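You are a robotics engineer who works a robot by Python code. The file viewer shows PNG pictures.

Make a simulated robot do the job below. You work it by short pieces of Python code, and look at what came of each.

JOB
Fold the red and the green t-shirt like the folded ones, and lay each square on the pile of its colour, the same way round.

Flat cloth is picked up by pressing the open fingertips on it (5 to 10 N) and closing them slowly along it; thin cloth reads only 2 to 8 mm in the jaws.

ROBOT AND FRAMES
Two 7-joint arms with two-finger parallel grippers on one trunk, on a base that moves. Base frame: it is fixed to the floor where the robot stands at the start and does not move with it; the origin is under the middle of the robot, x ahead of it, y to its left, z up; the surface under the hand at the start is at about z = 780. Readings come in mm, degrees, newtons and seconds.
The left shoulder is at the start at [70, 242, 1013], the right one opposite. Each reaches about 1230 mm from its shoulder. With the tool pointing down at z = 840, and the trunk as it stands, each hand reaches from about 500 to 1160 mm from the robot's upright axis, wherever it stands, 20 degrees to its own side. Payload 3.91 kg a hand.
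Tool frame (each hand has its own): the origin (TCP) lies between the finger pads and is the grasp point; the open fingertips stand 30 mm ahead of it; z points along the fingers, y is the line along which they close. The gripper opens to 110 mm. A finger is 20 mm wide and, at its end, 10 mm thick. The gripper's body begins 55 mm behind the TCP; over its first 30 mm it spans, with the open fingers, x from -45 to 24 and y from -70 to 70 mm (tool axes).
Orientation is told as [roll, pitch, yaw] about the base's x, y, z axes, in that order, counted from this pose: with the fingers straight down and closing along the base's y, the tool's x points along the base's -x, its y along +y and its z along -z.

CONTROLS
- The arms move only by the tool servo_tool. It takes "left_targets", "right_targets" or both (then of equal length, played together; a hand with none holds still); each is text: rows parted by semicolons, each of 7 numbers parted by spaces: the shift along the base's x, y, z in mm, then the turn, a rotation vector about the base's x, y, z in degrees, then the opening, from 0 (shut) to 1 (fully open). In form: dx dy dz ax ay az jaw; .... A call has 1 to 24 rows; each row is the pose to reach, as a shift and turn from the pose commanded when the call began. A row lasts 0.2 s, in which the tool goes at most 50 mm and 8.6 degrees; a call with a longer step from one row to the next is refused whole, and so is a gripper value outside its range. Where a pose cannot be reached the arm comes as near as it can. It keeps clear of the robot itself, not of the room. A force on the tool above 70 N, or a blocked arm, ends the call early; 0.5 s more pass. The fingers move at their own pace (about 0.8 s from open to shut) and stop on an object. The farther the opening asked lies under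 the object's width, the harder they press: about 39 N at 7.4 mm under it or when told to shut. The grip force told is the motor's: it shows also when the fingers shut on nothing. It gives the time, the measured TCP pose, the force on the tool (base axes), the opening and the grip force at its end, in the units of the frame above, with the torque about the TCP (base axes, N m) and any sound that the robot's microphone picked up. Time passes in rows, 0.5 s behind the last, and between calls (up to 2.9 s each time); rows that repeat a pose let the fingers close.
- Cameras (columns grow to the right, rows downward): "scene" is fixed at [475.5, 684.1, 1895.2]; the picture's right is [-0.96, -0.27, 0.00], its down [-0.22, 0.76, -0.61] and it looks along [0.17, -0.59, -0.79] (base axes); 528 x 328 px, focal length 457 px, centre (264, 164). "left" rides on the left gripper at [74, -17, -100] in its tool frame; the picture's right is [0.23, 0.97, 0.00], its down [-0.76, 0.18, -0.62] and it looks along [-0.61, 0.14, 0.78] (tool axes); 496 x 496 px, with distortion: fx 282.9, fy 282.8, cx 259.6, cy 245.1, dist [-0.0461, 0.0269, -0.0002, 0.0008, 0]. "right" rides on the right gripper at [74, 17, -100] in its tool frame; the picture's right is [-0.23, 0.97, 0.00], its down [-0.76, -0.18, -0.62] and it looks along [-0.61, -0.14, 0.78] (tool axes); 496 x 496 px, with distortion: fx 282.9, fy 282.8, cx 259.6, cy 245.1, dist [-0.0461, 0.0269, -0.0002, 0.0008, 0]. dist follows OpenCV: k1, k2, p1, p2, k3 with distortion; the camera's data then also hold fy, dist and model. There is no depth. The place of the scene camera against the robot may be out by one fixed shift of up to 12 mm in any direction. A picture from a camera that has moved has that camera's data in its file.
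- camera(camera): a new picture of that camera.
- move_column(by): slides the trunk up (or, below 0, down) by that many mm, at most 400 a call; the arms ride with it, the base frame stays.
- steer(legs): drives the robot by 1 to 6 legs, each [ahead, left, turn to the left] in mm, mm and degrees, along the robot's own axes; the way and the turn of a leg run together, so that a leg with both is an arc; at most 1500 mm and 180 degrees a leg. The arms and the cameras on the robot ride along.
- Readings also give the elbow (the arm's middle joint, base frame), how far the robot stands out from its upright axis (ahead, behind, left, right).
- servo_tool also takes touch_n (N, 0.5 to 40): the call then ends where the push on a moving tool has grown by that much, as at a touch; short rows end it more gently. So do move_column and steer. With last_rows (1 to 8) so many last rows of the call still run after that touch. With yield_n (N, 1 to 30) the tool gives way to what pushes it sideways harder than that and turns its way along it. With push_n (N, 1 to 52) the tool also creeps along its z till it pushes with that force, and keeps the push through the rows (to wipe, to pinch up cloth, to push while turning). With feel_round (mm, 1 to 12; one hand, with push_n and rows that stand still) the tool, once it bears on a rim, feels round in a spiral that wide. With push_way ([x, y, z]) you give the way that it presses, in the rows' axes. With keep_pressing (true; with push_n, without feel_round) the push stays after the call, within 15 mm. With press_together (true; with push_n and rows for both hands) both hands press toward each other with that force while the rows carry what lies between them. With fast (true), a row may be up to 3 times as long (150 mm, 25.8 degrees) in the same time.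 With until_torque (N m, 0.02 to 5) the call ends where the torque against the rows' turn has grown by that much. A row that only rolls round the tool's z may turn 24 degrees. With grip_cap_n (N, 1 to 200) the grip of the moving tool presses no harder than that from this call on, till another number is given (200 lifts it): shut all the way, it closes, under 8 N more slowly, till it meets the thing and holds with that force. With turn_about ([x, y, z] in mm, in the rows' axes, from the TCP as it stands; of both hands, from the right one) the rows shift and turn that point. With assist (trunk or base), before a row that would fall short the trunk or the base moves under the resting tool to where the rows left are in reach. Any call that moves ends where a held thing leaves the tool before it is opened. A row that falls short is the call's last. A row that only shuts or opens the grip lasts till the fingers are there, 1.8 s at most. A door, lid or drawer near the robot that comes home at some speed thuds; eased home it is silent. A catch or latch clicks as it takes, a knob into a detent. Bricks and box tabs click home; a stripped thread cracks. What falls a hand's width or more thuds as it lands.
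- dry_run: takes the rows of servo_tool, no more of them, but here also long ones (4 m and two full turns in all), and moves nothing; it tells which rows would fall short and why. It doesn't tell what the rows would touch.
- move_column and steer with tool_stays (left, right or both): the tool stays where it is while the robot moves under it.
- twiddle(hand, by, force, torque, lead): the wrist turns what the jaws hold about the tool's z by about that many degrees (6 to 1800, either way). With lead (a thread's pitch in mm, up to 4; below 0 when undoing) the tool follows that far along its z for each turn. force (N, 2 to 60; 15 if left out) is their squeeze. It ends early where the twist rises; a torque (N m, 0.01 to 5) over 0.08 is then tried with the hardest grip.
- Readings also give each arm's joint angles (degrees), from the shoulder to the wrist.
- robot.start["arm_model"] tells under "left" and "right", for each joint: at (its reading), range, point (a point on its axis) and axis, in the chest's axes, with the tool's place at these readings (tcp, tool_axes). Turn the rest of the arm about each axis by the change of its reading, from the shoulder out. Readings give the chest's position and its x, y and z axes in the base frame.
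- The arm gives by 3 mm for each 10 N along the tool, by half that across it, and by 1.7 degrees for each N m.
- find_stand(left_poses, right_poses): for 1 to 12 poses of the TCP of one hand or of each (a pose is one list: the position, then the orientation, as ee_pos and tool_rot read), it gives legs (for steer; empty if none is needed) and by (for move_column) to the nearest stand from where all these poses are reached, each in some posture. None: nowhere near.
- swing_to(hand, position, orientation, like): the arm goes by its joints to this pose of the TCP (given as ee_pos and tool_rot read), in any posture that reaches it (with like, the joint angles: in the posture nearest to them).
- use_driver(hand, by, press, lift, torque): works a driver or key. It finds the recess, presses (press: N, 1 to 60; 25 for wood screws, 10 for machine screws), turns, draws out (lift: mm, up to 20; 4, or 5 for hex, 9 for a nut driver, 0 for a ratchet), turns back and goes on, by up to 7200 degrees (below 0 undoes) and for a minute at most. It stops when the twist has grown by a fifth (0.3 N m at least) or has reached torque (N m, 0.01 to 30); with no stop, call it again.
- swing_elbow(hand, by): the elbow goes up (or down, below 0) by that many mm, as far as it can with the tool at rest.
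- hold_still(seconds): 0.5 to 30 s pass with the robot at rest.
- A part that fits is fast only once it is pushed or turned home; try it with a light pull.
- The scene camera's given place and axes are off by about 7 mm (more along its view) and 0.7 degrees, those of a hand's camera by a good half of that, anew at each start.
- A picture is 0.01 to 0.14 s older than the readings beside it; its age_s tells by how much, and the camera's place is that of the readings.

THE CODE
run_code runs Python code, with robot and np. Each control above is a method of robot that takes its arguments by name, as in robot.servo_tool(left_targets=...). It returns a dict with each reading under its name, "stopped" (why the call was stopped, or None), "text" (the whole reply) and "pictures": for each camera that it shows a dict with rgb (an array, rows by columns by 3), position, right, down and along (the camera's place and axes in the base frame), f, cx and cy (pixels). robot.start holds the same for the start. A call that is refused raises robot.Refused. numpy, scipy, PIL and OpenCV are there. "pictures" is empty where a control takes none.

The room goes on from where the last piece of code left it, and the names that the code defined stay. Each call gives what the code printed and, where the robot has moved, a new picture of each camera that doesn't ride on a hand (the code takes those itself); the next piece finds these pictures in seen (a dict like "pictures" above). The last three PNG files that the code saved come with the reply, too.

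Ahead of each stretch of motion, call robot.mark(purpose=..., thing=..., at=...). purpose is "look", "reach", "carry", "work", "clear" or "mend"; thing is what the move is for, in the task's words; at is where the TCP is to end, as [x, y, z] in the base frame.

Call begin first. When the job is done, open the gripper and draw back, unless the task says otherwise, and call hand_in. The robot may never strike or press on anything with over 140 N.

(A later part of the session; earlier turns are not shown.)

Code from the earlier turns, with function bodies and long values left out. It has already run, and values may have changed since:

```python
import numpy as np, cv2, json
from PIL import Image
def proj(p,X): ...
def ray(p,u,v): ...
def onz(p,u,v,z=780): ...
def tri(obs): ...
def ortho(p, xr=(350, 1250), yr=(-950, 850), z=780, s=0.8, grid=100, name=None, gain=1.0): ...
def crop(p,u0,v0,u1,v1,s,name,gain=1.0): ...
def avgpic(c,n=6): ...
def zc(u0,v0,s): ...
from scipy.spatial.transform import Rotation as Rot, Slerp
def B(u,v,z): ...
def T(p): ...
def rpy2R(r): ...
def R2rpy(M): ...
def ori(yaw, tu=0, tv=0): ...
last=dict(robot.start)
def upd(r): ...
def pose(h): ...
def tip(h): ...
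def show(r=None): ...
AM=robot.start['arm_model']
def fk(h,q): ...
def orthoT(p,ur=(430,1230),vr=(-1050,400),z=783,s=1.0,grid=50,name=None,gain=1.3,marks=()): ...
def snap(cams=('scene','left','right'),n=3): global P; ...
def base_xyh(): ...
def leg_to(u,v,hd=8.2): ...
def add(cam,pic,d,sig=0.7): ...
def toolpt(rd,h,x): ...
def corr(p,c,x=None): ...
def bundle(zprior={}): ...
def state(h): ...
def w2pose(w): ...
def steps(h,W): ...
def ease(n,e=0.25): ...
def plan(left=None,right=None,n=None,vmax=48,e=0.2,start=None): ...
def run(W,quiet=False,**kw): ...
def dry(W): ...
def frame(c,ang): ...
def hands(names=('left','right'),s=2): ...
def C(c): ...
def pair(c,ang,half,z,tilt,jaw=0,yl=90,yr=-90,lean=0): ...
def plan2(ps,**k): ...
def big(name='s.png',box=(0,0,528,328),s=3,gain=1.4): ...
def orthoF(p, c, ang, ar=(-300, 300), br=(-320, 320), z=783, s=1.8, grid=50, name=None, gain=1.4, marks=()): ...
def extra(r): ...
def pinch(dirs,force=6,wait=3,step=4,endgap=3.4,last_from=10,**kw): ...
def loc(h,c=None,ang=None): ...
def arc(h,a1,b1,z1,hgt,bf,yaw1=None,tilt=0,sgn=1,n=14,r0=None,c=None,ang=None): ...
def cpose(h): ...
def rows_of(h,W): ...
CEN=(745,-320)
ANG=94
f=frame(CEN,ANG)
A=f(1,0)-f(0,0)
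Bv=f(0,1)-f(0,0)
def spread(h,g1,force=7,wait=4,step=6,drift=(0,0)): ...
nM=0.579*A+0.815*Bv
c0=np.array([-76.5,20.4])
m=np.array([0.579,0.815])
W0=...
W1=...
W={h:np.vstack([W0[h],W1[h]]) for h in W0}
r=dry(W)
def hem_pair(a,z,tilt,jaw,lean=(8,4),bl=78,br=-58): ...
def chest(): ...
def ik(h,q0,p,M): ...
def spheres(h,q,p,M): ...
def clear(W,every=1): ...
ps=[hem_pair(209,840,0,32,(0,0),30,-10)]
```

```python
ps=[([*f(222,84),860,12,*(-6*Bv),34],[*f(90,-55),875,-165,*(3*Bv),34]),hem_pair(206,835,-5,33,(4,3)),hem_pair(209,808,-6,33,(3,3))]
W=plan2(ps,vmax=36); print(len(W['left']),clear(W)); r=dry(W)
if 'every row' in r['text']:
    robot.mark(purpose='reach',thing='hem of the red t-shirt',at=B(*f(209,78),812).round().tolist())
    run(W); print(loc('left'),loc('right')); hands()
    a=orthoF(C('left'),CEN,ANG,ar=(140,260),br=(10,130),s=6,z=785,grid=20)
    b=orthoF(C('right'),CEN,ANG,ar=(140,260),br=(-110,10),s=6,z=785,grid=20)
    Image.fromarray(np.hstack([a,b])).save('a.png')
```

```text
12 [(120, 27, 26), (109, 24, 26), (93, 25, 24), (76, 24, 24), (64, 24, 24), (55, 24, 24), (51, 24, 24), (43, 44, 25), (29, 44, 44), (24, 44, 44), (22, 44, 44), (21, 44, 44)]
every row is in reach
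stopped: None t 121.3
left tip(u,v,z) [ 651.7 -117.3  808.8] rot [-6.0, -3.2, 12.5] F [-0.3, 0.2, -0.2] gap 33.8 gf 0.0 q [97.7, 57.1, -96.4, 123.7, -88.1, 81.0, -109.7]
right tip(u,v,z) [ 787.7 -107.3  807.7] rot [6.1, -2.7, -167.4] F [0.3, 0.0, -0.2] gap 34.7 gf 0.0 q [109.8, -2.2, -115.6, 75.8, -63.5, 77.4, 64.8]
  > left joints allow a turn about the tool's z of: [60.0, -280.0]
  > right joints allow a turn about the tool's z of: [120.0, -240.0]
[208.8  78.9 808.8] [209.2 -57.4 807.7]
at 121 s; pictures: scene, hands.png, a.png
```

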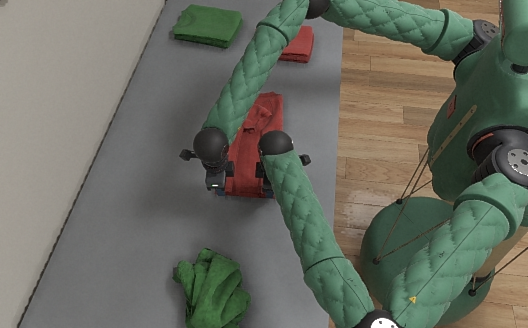

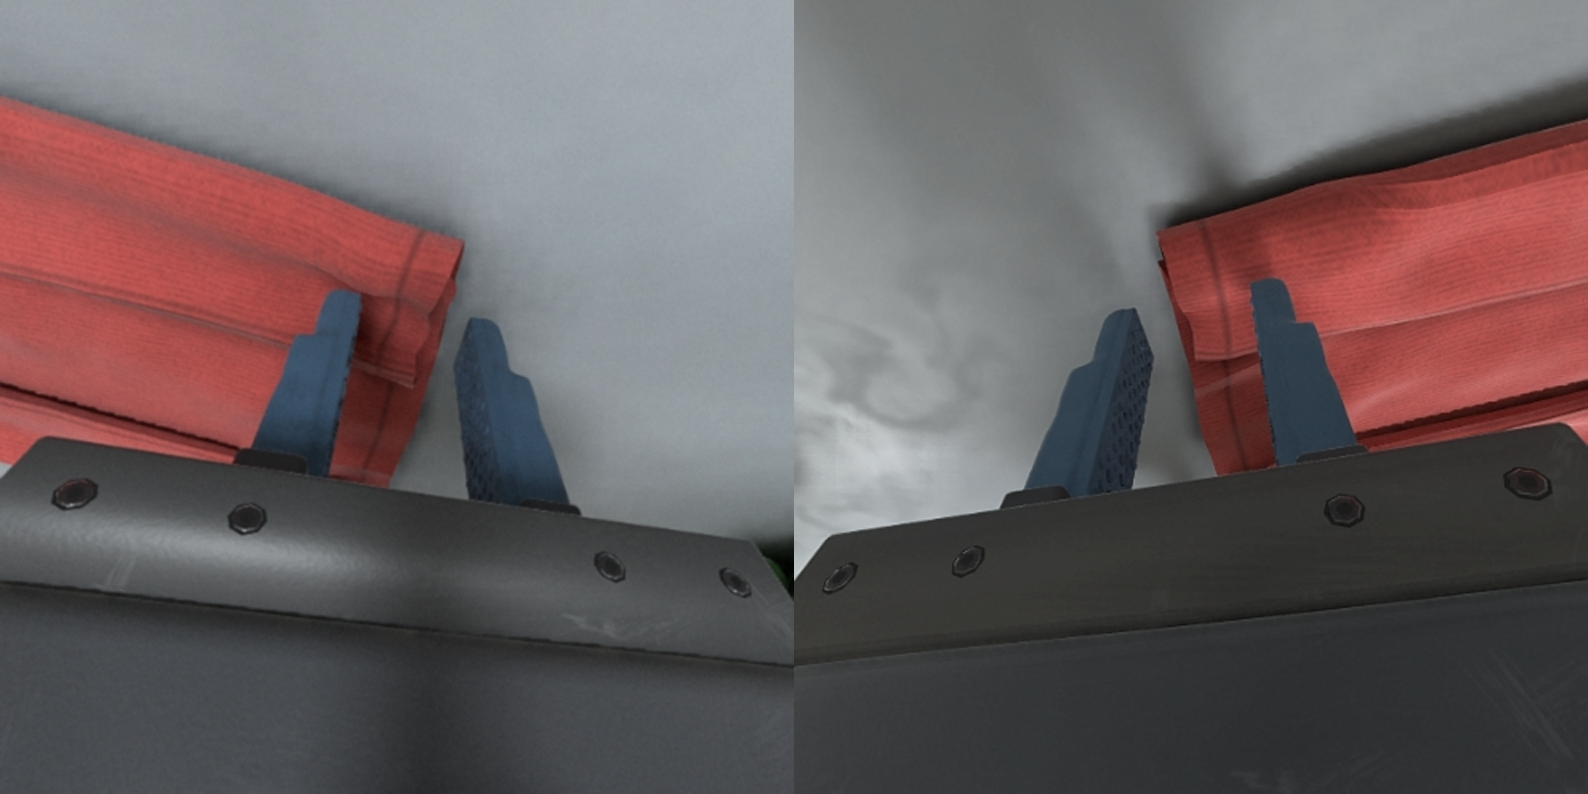

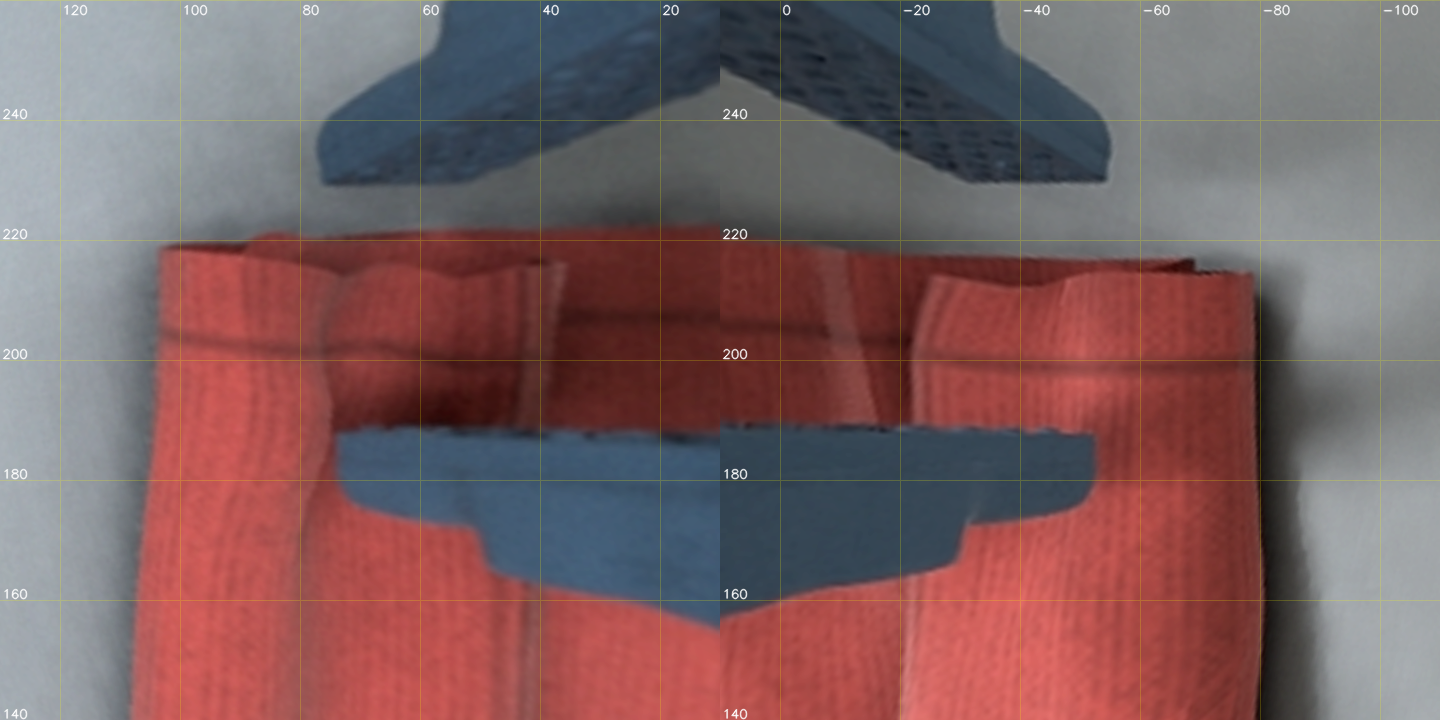

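```python
W=plan2([(hem_pair(206,787,-6,33,(3,3))[0],hem_pair(203,787,-6,33,(3,3))[1])],n=3)
run(W); print(loc('left'),loc('right'))
pinch({'left':-0.8*A,'right':-0.8*A},force=6,wait=4,step=4,endgap=5); print(loc('left'),loc('right')); hands()
```

```text
stopped: None t 122.7
left tip(u,v,z) [ 653.2 -120.1  786.6] rot [-6.1, -2.5, 12.5] F [0.1, 0.1, -0.6] gap 30.7 gf 0.3 q [97.1, 56.6, -98.3, 123.2, -89.0, 79.3, -109.6]
right tip(u,v,z) [ 789.2 -113.4  786.7] rot [6.1, -2.8, -167.9] F [0.0, -0.1, 0.3] gap 34.7 gf 0.1 q [109.1, -2.2, -117.0, 76.1, -63.7, 75.9, 65.1]
  > left joints allow a turn about the tool's z of: [60.0, -280.0]
  > right joints allow a turn about the tool's z of: [120.0, -240.0]
[205.8  77.6 786.6] [203.1 -58.6 786.7]
stopped: None t 125.5
left tip(u,v,z) [ 655.1 -131.3  783.4] rot [-6.0, -2.7, 12.3] F [-0.8, 2.1, 6.0] gap 4.3 gf 13.5 q [96.5, 55.3, -98.1, 122.8, -89.6, 79.2, -108.8]
right tip(u,v,z) [ 789.8 -124.5  783.6] rot [6.1, -2.9, -168.1] F [-0.6, 1.6, 6.5] gap 4.3 gf 38.0 q [109.0, -1.2, -117.3, 77.0, -64.0, 75.6, 65.1]
[194.5  76.5 783.4] [191.9 -58.3 783.6]
at 126 s; pictures: scene, hands.png
```

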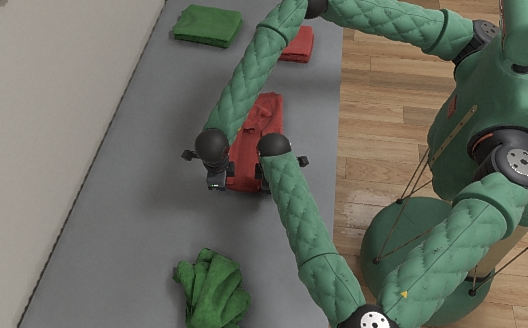

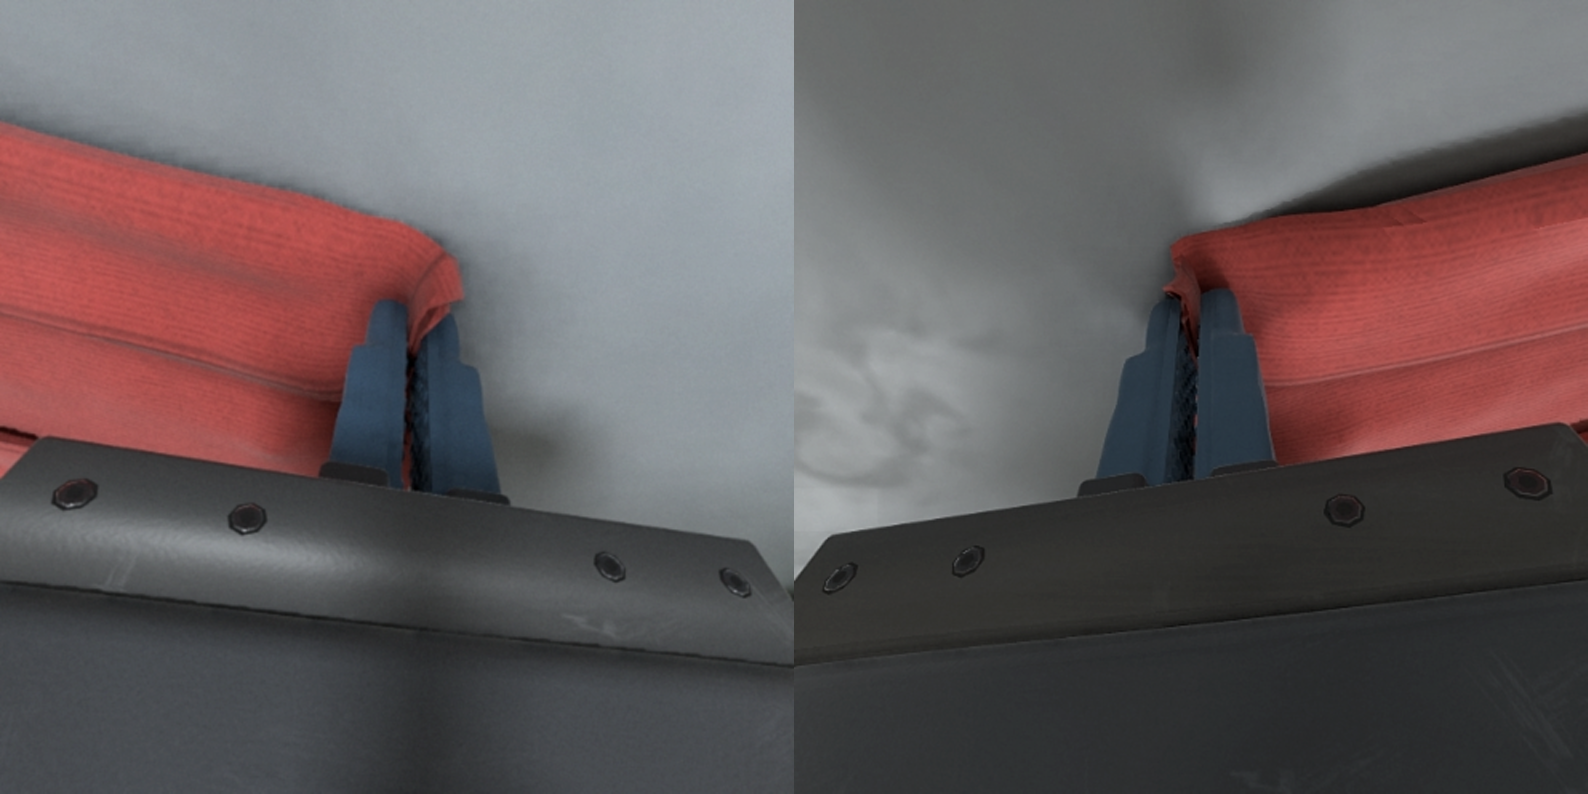

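```python
hp=lambda a,z,t,l:hem_pair(a,z,t,0,l,77,-58)
ps=[hp(180,805,-6,(4,3)),hp(148,840,-4,(5,4)),hp(80,886,3,(6,5)),hp(10,900,11,(7,6)),hp(-60,879,19,(8,6)),hp(-125,832,27,(8,6)),hp(-163,802,32,(8,6))]
W=plan2(ps,vmax=28); print(len(W['left']),clear(W,2)); r=dry(W)
if 'every row' in r['text']:
    robot.mark(purpose='work',thing='red t-shirt (fold in half)',at=w2pose(W['left'][-1])[0].round().tolist())
    run(W); print(loc('left'),loc('right')); hands()
    orthoF(C('scene'),CEN,ANG,ar=(-260,80),br=(-140,160),s=3,z=795,grid=20,name='a.png')
    big(box=(200,40,330,170),s=8,gain=1.6)
```

```text
20 [(20, 44, 44), (24, 44, 44), (28, 44, 44), (31, 44, 44), (34, 44, 44), (37, 44, 44), (38, 44, 44), (38, 44, 44), (34, 13, 9), (28, 13, 9)]
every row is in reach
stopped: None t 130.8
left tip(u,v,z) [ 678.6 -488.5  802.8] rot [32.3, -7.8, 9.8] F [-0.2, 1.0, -0.7] gap 4.3 gf 13.0 q [108.6, -1.3, -111.7, 93.2, -79.2, 100.1, -88.1]
right tip(u,v,z) [ 814.1 -479.   802.4] rot [-32.3, -5.7, -166.2] F [0.1, 0.0, 0.3] gap 4.0 gf 38.6 q [100.7, 44.8, -106.8, 94.5, -53.6, 63.8, 34.7]
  > left joints allow a turn about the tool's z of: [80.0, -270.0]
  > right joints allow a turn about the tool's z of: [160.0, -210.0]
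[-163.5   78.   802.8] [-163.5  -57.9  802.4]
at 131 s; pictures: scene, hands.png, a.png, s.png
```

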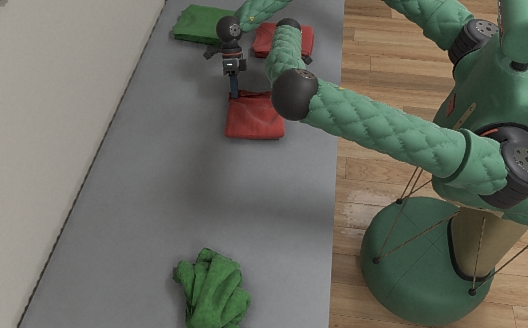

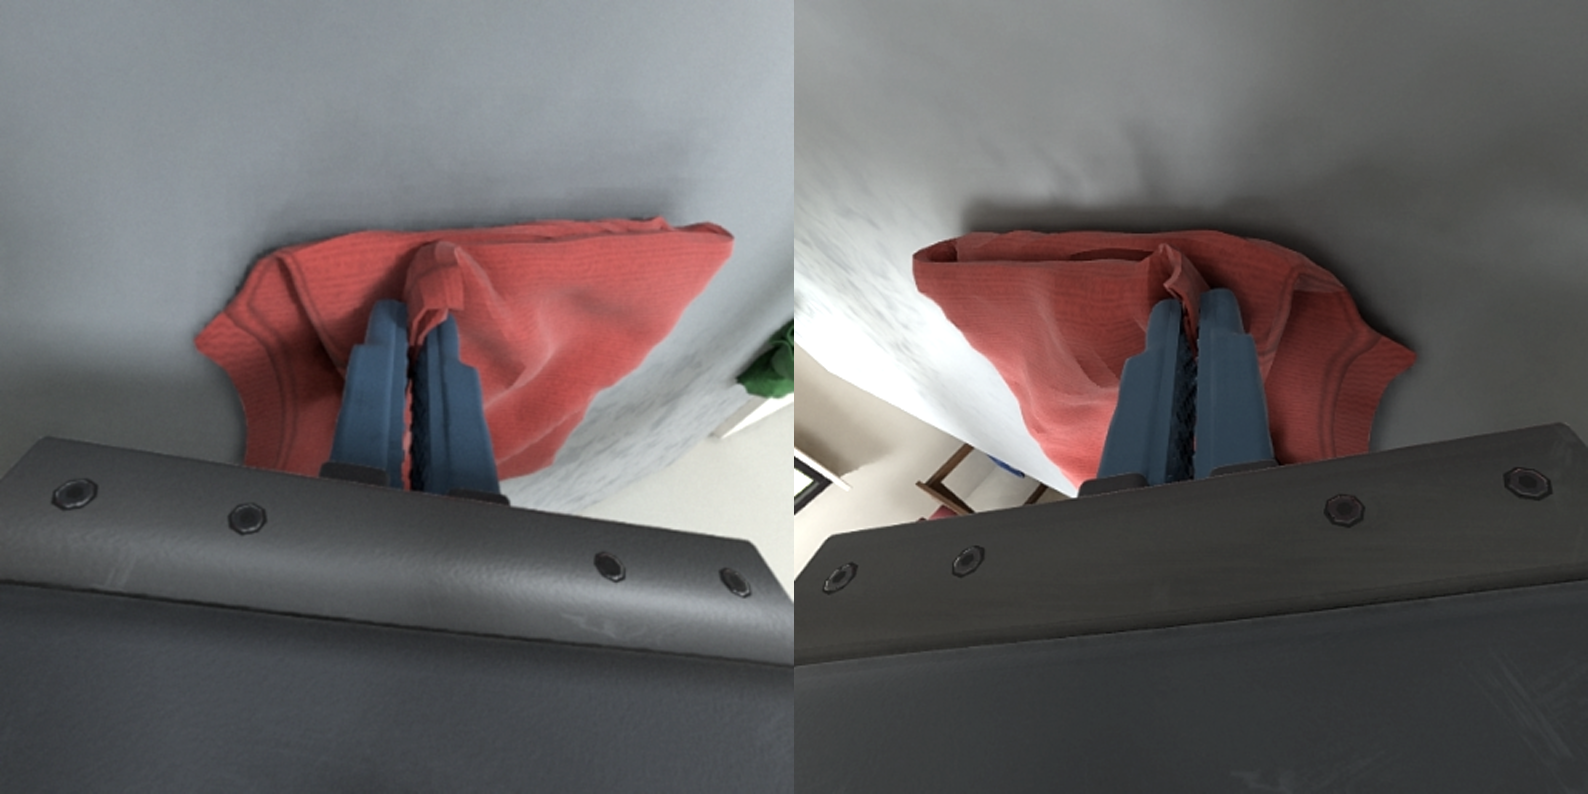

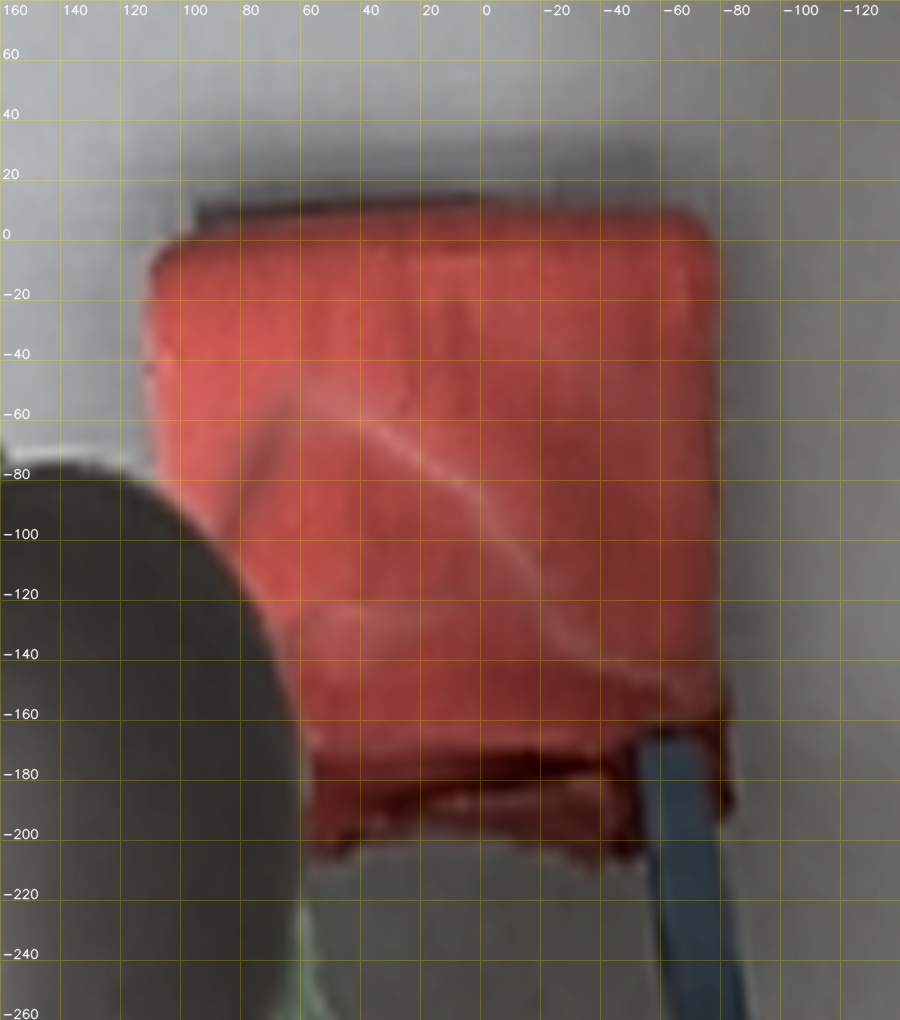

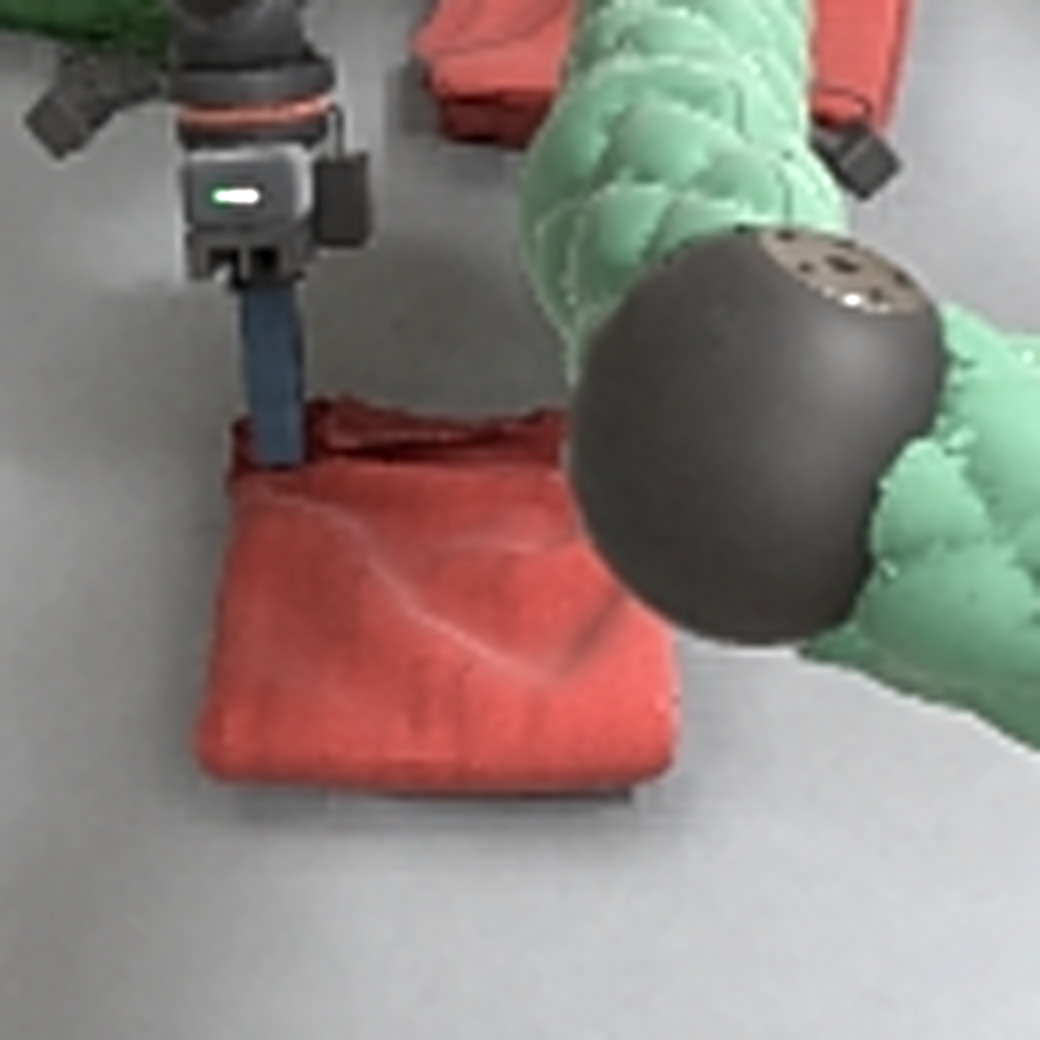

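```python
def fold_pair(a,z,tilt,jaw,lean=(10,5),bl=83,br=-55,da=0):
    return [*f(a+da,bl),z,184,*(tilt*A-lean[0]*Bv),jaw],[*f(a,br),z,-176,*(tilt*A+lean[1]*Bv),jaw]
def carry_pair(c,ang,z,tilt,jaw=0,half=69,lean=(10,5)):
    # ang: way from the packet's far end toward the gripped fold, as it lay on the table (94) -> 0 at the pile
    g=frame(c,ang); a=g(1,0)-g(0,0); b=g(0,1)-g(0,0)
    return [*g(0,half),z,90+ang,*(tilt*a-lean[0]*b),jaw],[*g(0,-half),z,-270+ang,*(tilt*a+lean[1]*b),jaw]
c0=f(-12,14)
ps=[hem_pair(-185,835,25,24,(8,6),80,-58),([*f(-100,110),860,94,*(-8*Bv),36],[*f(-100,-62),860,-176,*(6*Bv),36]),fold_pair(-3,840,-9,38),fold_pair(-3,786,-9,38),
    carry_pair(f(-90,14),94,940,0),carry_pair((760,-560),60,1030,8),carry_pair((790,-700),25,1035,15),carry_pair((795,-797),0,1020,20),carry_pair((700,-797),0,920,28),carry_pair((606,-797),0,828,35)]
Wt={'left':[p[0] for p in ps],'right':[p[1] for p in ps]}
print(clear(Wt)); dry(Wt)
```

```text
[(29, 13, 9), (67, 26, 44), (11, 45, 44, 'ik', 83), (11, 45, 44, 'ik', 93), (12, 45, 44), (12, 45, 44), (12, 45, 44), (12, 45, 44), (11, 45, 44), (11, 45, 44, 'ik', 10)]
every row is in reach
at 131 s; pictures: scene
```

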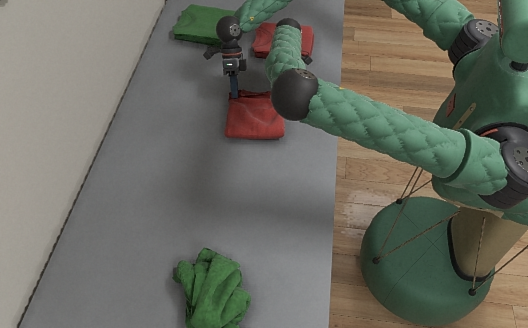

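```python
p0=hem_pair(-164,807,32,20,(8,6),78,-58)
W0={'left':np.array([p0[0]]*2),'right':np.array([p0[1]]*2)}
ps=[hem_pair(-186,834,26,24,(8,6),80,-58),([*f(-150,100),862,50,*(10*A-8*Bv),30],[*f(-150,-62),858,-176,*(10*A+6*Bv),30]),([*f(-70,112),862,125,*(-3*A-9*Bv),36],[*f(-70,-60),856,-176,*(-3*A+5*Bv),36]),fold_pair(-4,842,-8,38,bl=88),fold_pair(-3,818,-9,38)]
W1=plan2(ps,start={h:W0[h][-1] for h in W0},vmax=40)
N=len(W1['left']); print(N)
# thin the pure turn out so that all fits into one call (fast rows)
W1=plan2(ps,start={h:W0[h][-1] for h in W0},n=18)
W={h:np.vstack([W0[h],W1[h]]) for h in W0}; print([steps(h,W[h]) for h in W],clear(W)); r=dry(W)
if 'every row' in r['text']:
    robot.mark(purpose='reach',thing='folded red t-shirt',at=B(*f(-3,83),815).round().tolist())
    run(W,fast=True); print(loc('left'),loc('right')); hands()
    a=orthoF(C('left'),CEN,ANG,ar=(-100,60),br=(0,160),s=4.5,z=792,grid=20)
    b=orthoF(C('right'),CEN,ANG,ar=(-100,60),br=(-130,30),s=4.5,z=792,grid=20)
    Image.fromarray(np.hstack([a,b])).save('a.png')
    big(box=(200,40,330,170),s=8,gain=1.6)
```

```text
37
[(np.float64(25.517562553080317), np.float64(16.575486255430125)), (np.float64(25.58163169070071), np.float64(4.586853519901383))] [(28, 13, 9), (28, 13, 9), (27, 13, 9), (30, 13, 9), (36, 13, 9), (45, 13, 9), (54, 13, 9), (53, 24, 44), (55, 24, 44), (59, 24, 44), (65, 26, 44), (66, 26, 44), (64, 45, 9), (58, 45, 10), (50, 45, 44), (33, 45, 44), (23, 45, 44), (19, 45, 44), (15, 45, 44), (11, 45, 44)]
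every row is in reach
stopped: None t 136.1
left tip(u,v,z) [ 663.7 -328.   817.3] rot [9.2, 10.1, -166.9] F [0.1, 0.2, -0.7] gap 38.1 gf 0.1 q [113.1, 32.6, -112.8, 120.9, -89.2, 62.6, 90.7]
right tip(u,v,z) [ 801.1 -318.8  817.6] rot [9.1, -5.2, -168.3] F [-0.2, 0.0, -0.1] gap 38.1 gf 0.0 q [112.1, 16.3, -117.5, 89.3, -67.8, 80.8, 60.4]
  > left joints allow a turn about the tool's z of: [260.0, -80.0]
  > right joints allow a turn about the tool's z of: [130.0, -230.0]
[ -2.3  81.6 817.3] [ -2.7 -56.  817.6]
at 136 s; pictures: scene, hands.png, a.png, s.png
```

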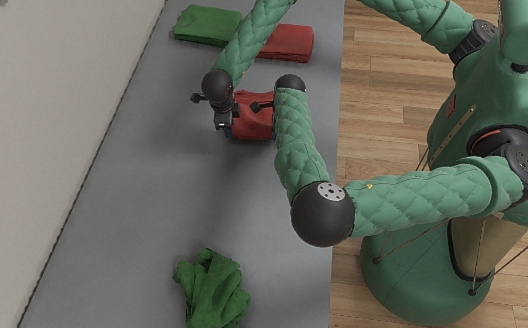

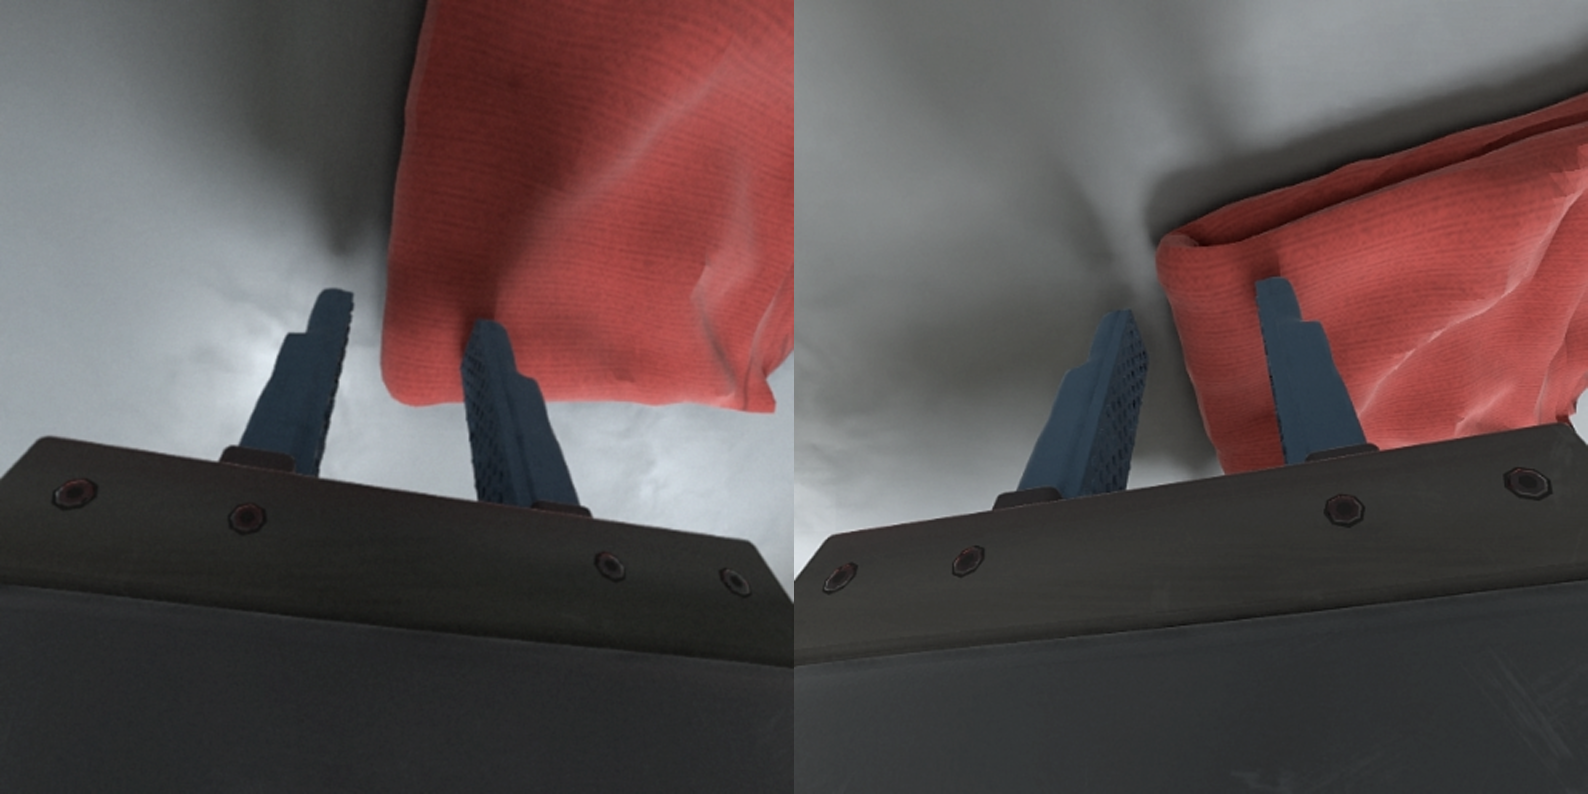

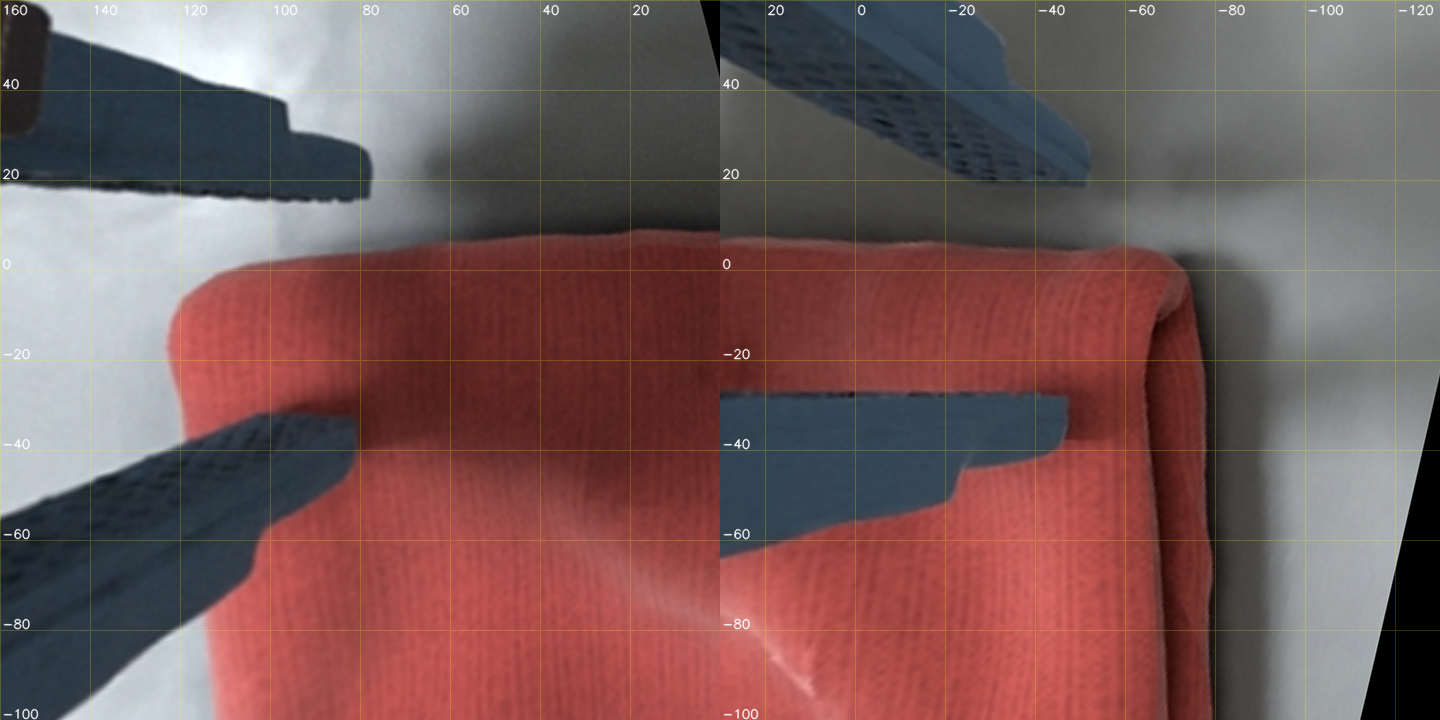

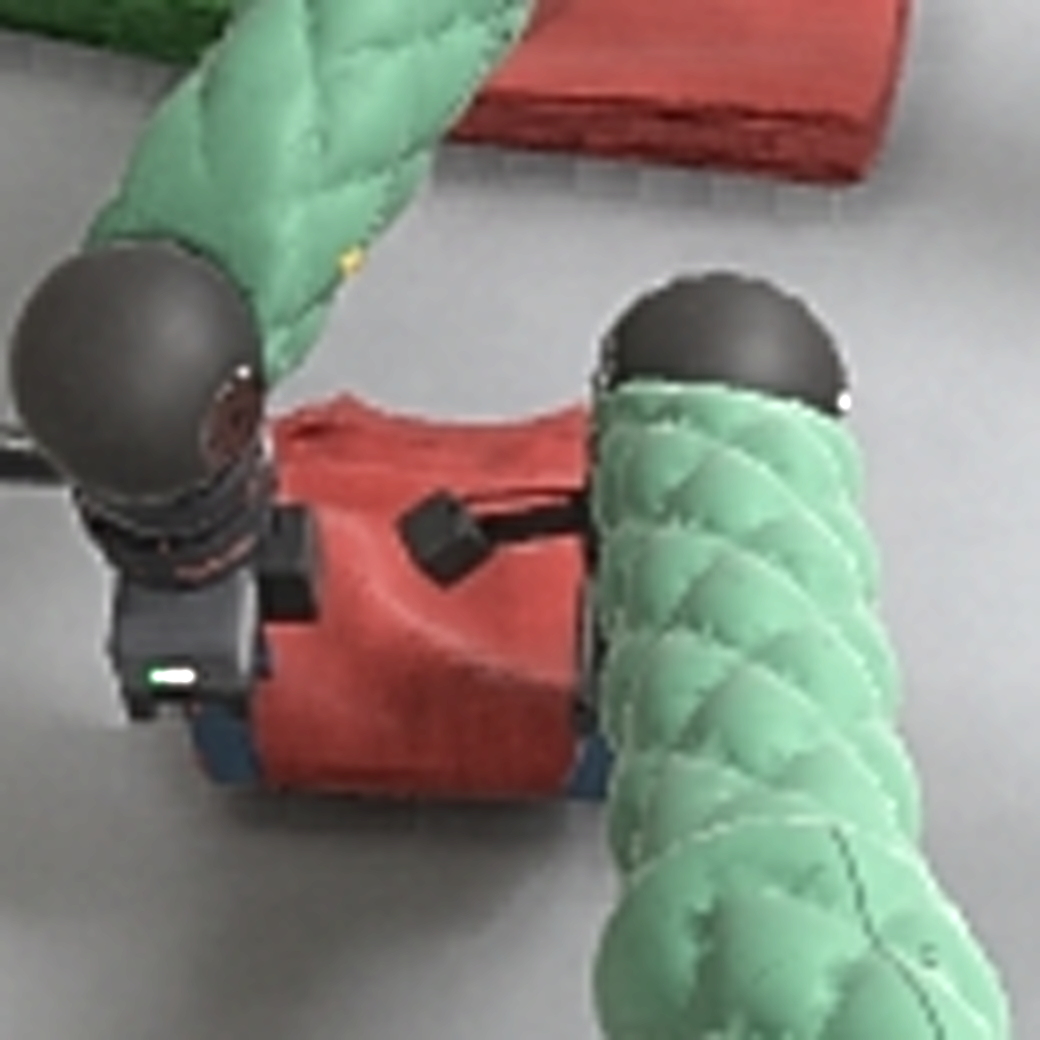

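```python
W=plan2([fold_pair(-8,805,-9,38,bl=85,br=-53),fold_pair(-8,789,-9,38,bl=85,br=-53)],n=4)
run(W); print(loc('left'),loc('right'))
pinch({'left':-0.6*A,'right':-0.6*A},force=6,wait=4,step=4,endgap=7,last_from=16); print(loc('left'),loc('right')); hands()
```

```text
stopped: None t 137.4
left tip(u,v,z) [ 660.7 -334.3  789.5] rot [9.2, 10.1, -166.9] F [0.0, -0.3, 0.0] gap 38.1 gf 0.1 q [111.5, 31.5, -114.3, 121.0, -92.0, 61.1, 92.7]
right tip(u,v,z) [ 798.2 -324.7  789.6] rot [9.1, -5.2, -168.4] F [-0.1, 0.0, 1.2] gap 38.1 gf 0.0 q [110.6, 16.7, -118.4, 90.1, -69.3, 79.2, 61.0]
  > left joints allow a turn about the tool's z of: [260.0, -80.0]
  > right joints allow a turn about the tool's z of: [120.0, -230.0]
[ -8.3  85.1 789.5] [ -8.4 -52.7 789.6]
stopped: None t 140.5
left tip(u,v,z) [ 661.5 -344.   787.9] rot [9.3, 9.8, -166.8] F [-0.4, 1.0, 6.0] gap 6.8 gf 30.4 q [110.9, 30.5, -113.8, 120.2, -91.8, 61.2, 92.9]
right tip(u,v,z) [ 798.6 -333.5  788. ] rot [8.9, -4.8, -167.8] F [-1.5, 0.9, 6.5] gap 8.4 gf 9.3 q [110.5, 17.6, -118.6, 90.7, -70.0, 78.8, 60.4]
[-18.2  85.  787.9] [-17.2 -52.5 788. ]
at 141 s; pictures: scene, hands.png
```

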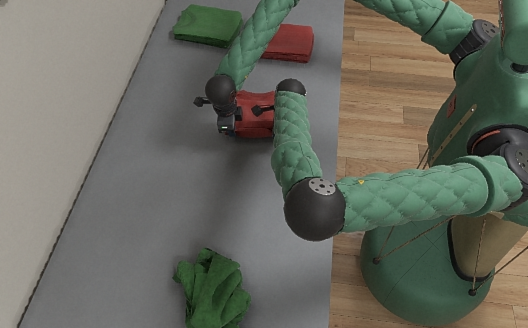

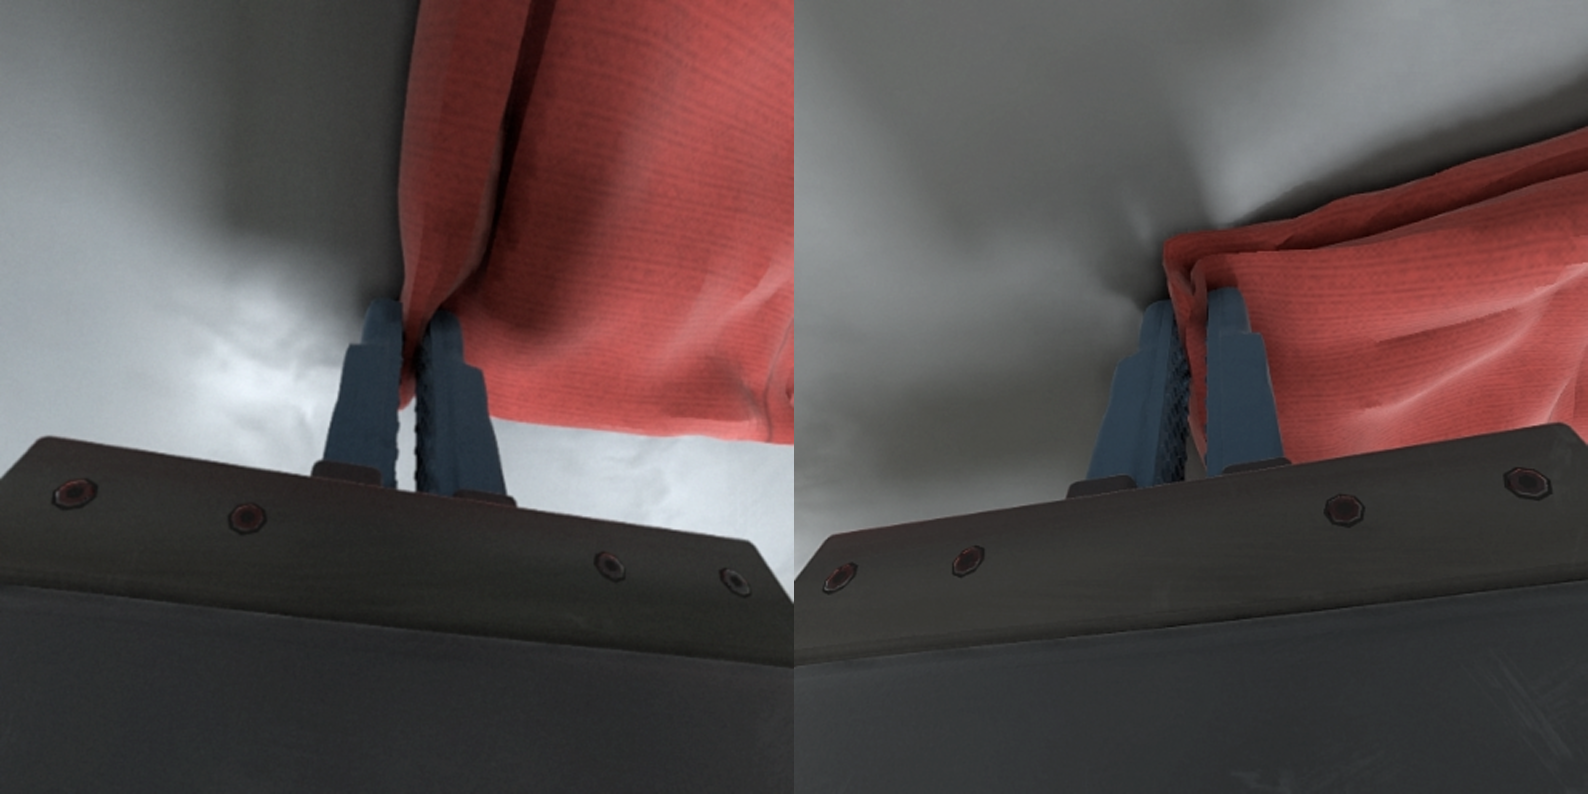

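```python
ps=[carry_pair(f(-45,16),94,845,-7,half=68.7),carry_pair(f(-110,16),93,935,-3,half=68.7),carry_pair(f(-185,14),84,1020,2,half=68.7),carry_pair((765,-610),52,1050,9,half=68.7),carry_pair((788,-730),18,1048,16,half=68.7),carry_pair((795,-797),0,1038,20,half=68.7)]
W=plan2(ps,vmax=34); print(len(W['left']),np.linalg.norm(W['left'][:,:3]-W['right'][:,:3],axis=1).round(),clear(W,3))
if len(W['left'])<=24: r=dry(W)
if 'every row' in r['text']:
    robot.mark(purpose='carry',thing='folded red t-shirt',at=B(606,-728,852).round().tolist())
    run(W); hands(); big(box=(160,0,360,130),s=7,gain=1.6)
```

```text
25 [137. 137. 137. 137. 137. 137. 137. 137. 138. 138. 137. 137. 136. 136.
 137. 137. 137. 137. 136. 137. 138. 138. 138. 137. 137.] [(10, 45, 44), (11, 45, 44), (11, 45, 44), (11, 45, 44), (11, 45, 44), (11, 45, 44), (8, 45, 44), (12, 45, 44), (11, 45, 44)]
stopped: None t 148.0
left tip(u,v,z) [ 796.  -727.9 1037.1] rot [-20.3, 9.9, 96.2] F [0.0, -0.2, -0.6] gap 6.2 gf 28.7 q [113.4, -8.2, -94.1, 68.8, -83.6, 76.7, -12.1]
right tip(u,v,z) [ 795.5 -865.3 1039. ] rot [-20.2, -4.6, 99.1] F [-0.1, 0.3, -0.4] gap 7.4 gf 5.7 q [134.8, 67.7, -120.8, 97.5, -78.3, 78.8, 116.9]
  > left joints allow a turn about the tool's z of: [150.0, -190.0]
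  > right joints allow a turn about the tool's z of: [50.0, -280.0]
at 149 s; pictures: scene, hands.png, s.png
```

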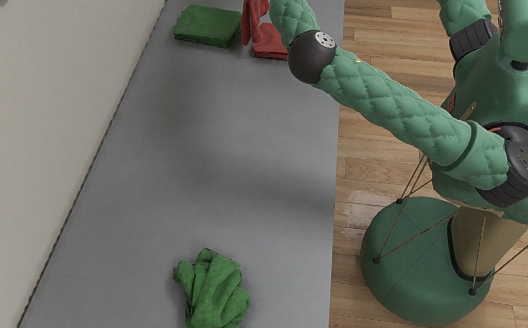

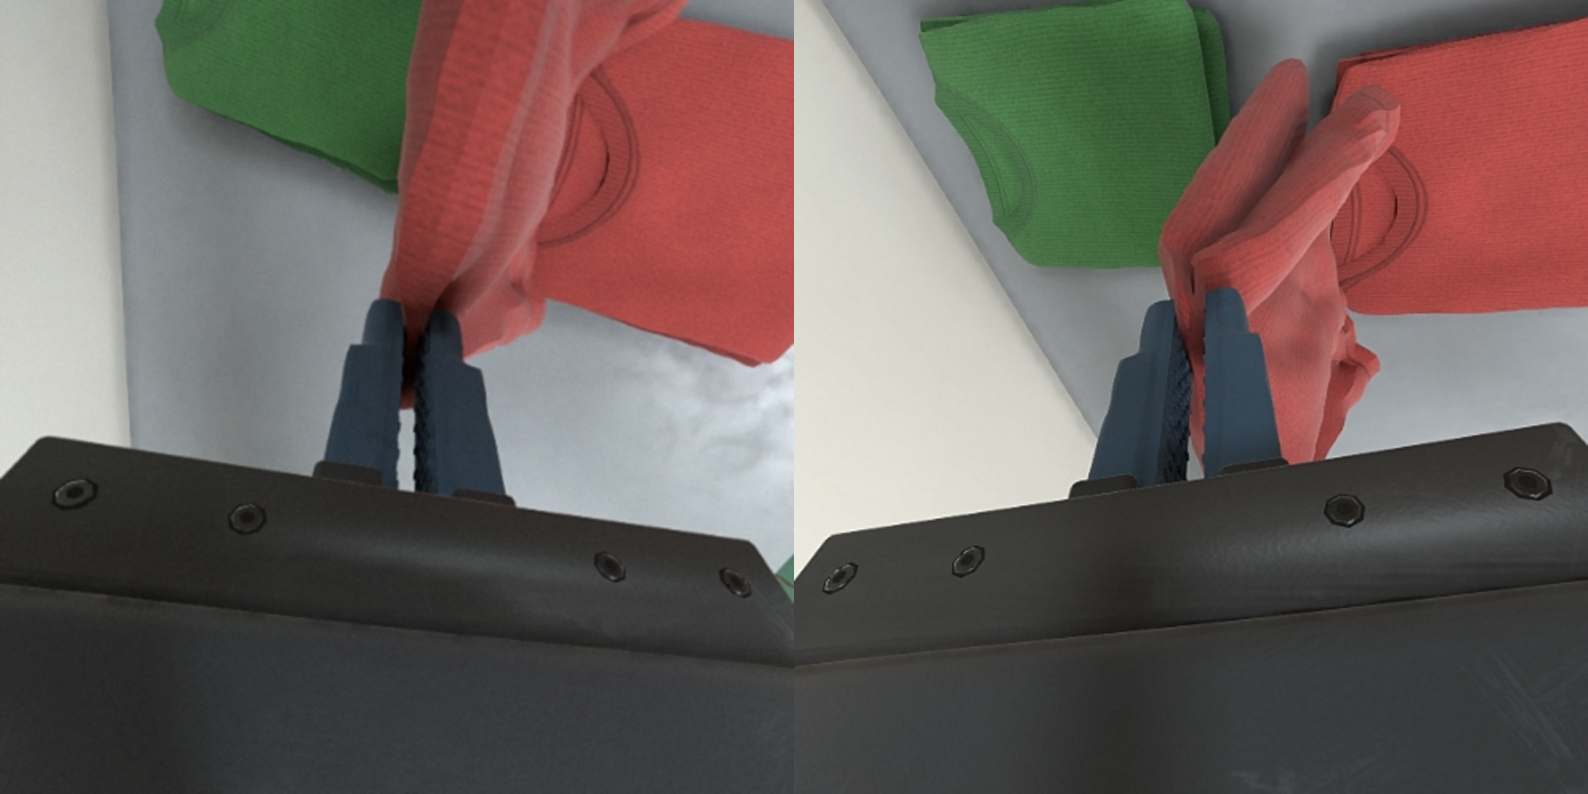

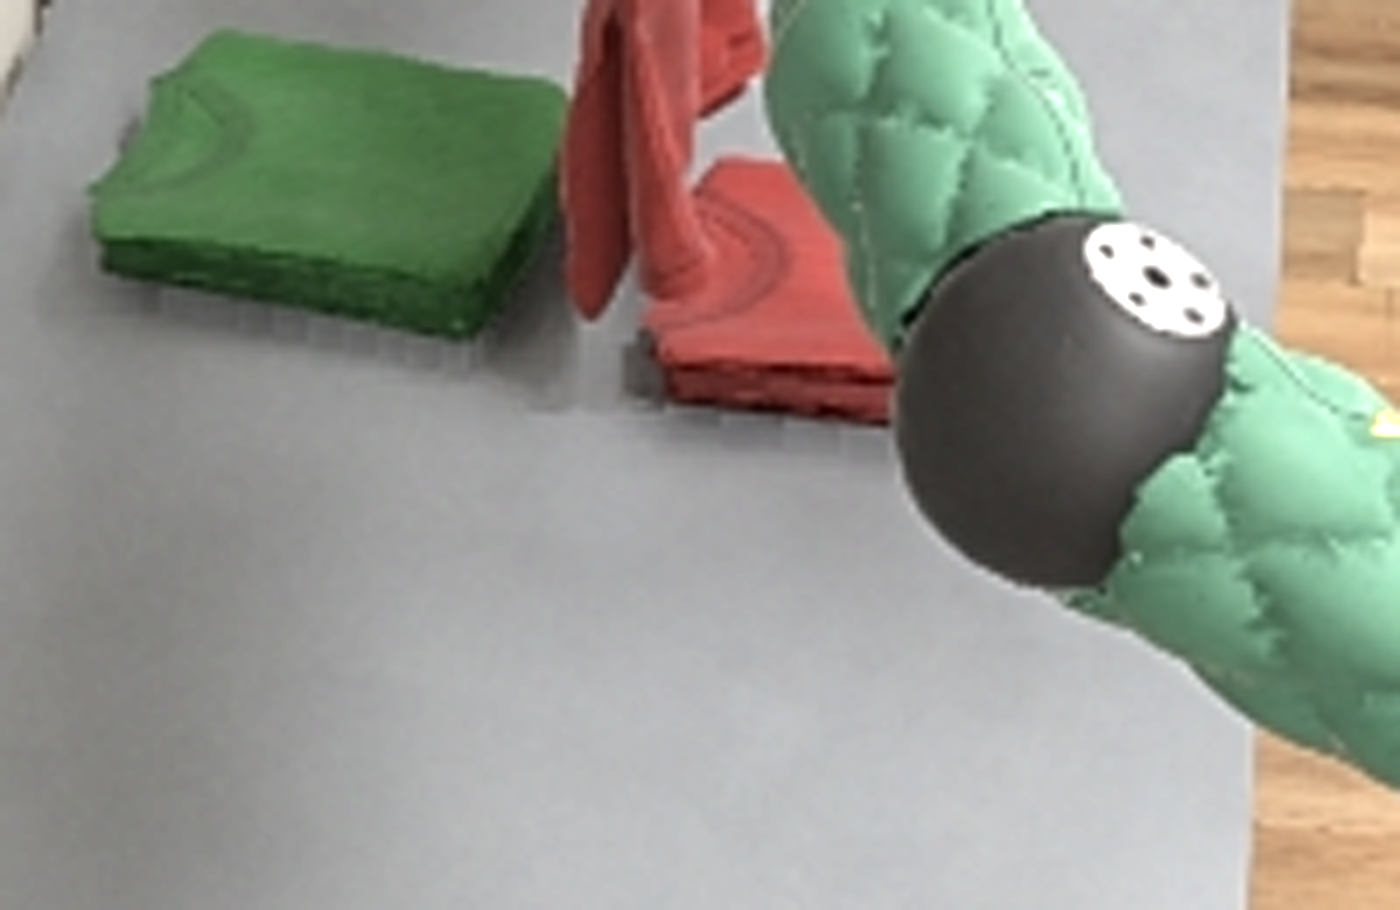

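```python
def onv(p,u,v,vv):
    d=T(ray(p,u,v)); o=T(p['position']); return (o+d*(vv-o[1])/d[1]).round()
cs=zc(160,0,7); c16=zc(0,0,1.6)
for n,px in(('shoulder L',cs(590,318)),('hem L',cs(660,298)),('hem L hook',cs(708,258))): print(n,[onv(C('scene'),*px,v) for v in(-700,-712)])
for n,px in(('shoulder R',c16(498,58)),('hem R',c16(584,88))): print(n,[T(onz(C('right'),*px,z)).round() for z in(850,870,890)])
a=orthoT(C('right'),ur=(540,880),vr=(-920,-680),z=813,s=3,grid=20);b=orthoT(C('left'),ur=(540,880),vr=(-920,-680),z=813,s=3,grid=20)
Image.fromarray(np.hstack([b,a])).save('a.png')
```

```text
shoulder L [array([ 820., -700.,  843.]), array([ 822., -712.,  834.])]
hem L [array([ 783., -700.,  860.]), array([ 785., -712.,  850.])]
hem L hook [array([ 758., -700.,  887.]), array([ 760., -712.,  878.])]
shoulder R [array([ 797., -901.,  850.]), array([ 793., -904.,  870.]), array([ 789., -907.,  890.])]
hem R [array([ 753., -879.,  850.]), array([ 752., -883.,  870.]), array([ 751., -888.,  890.])]
at 149 s; pictures: a.png
```

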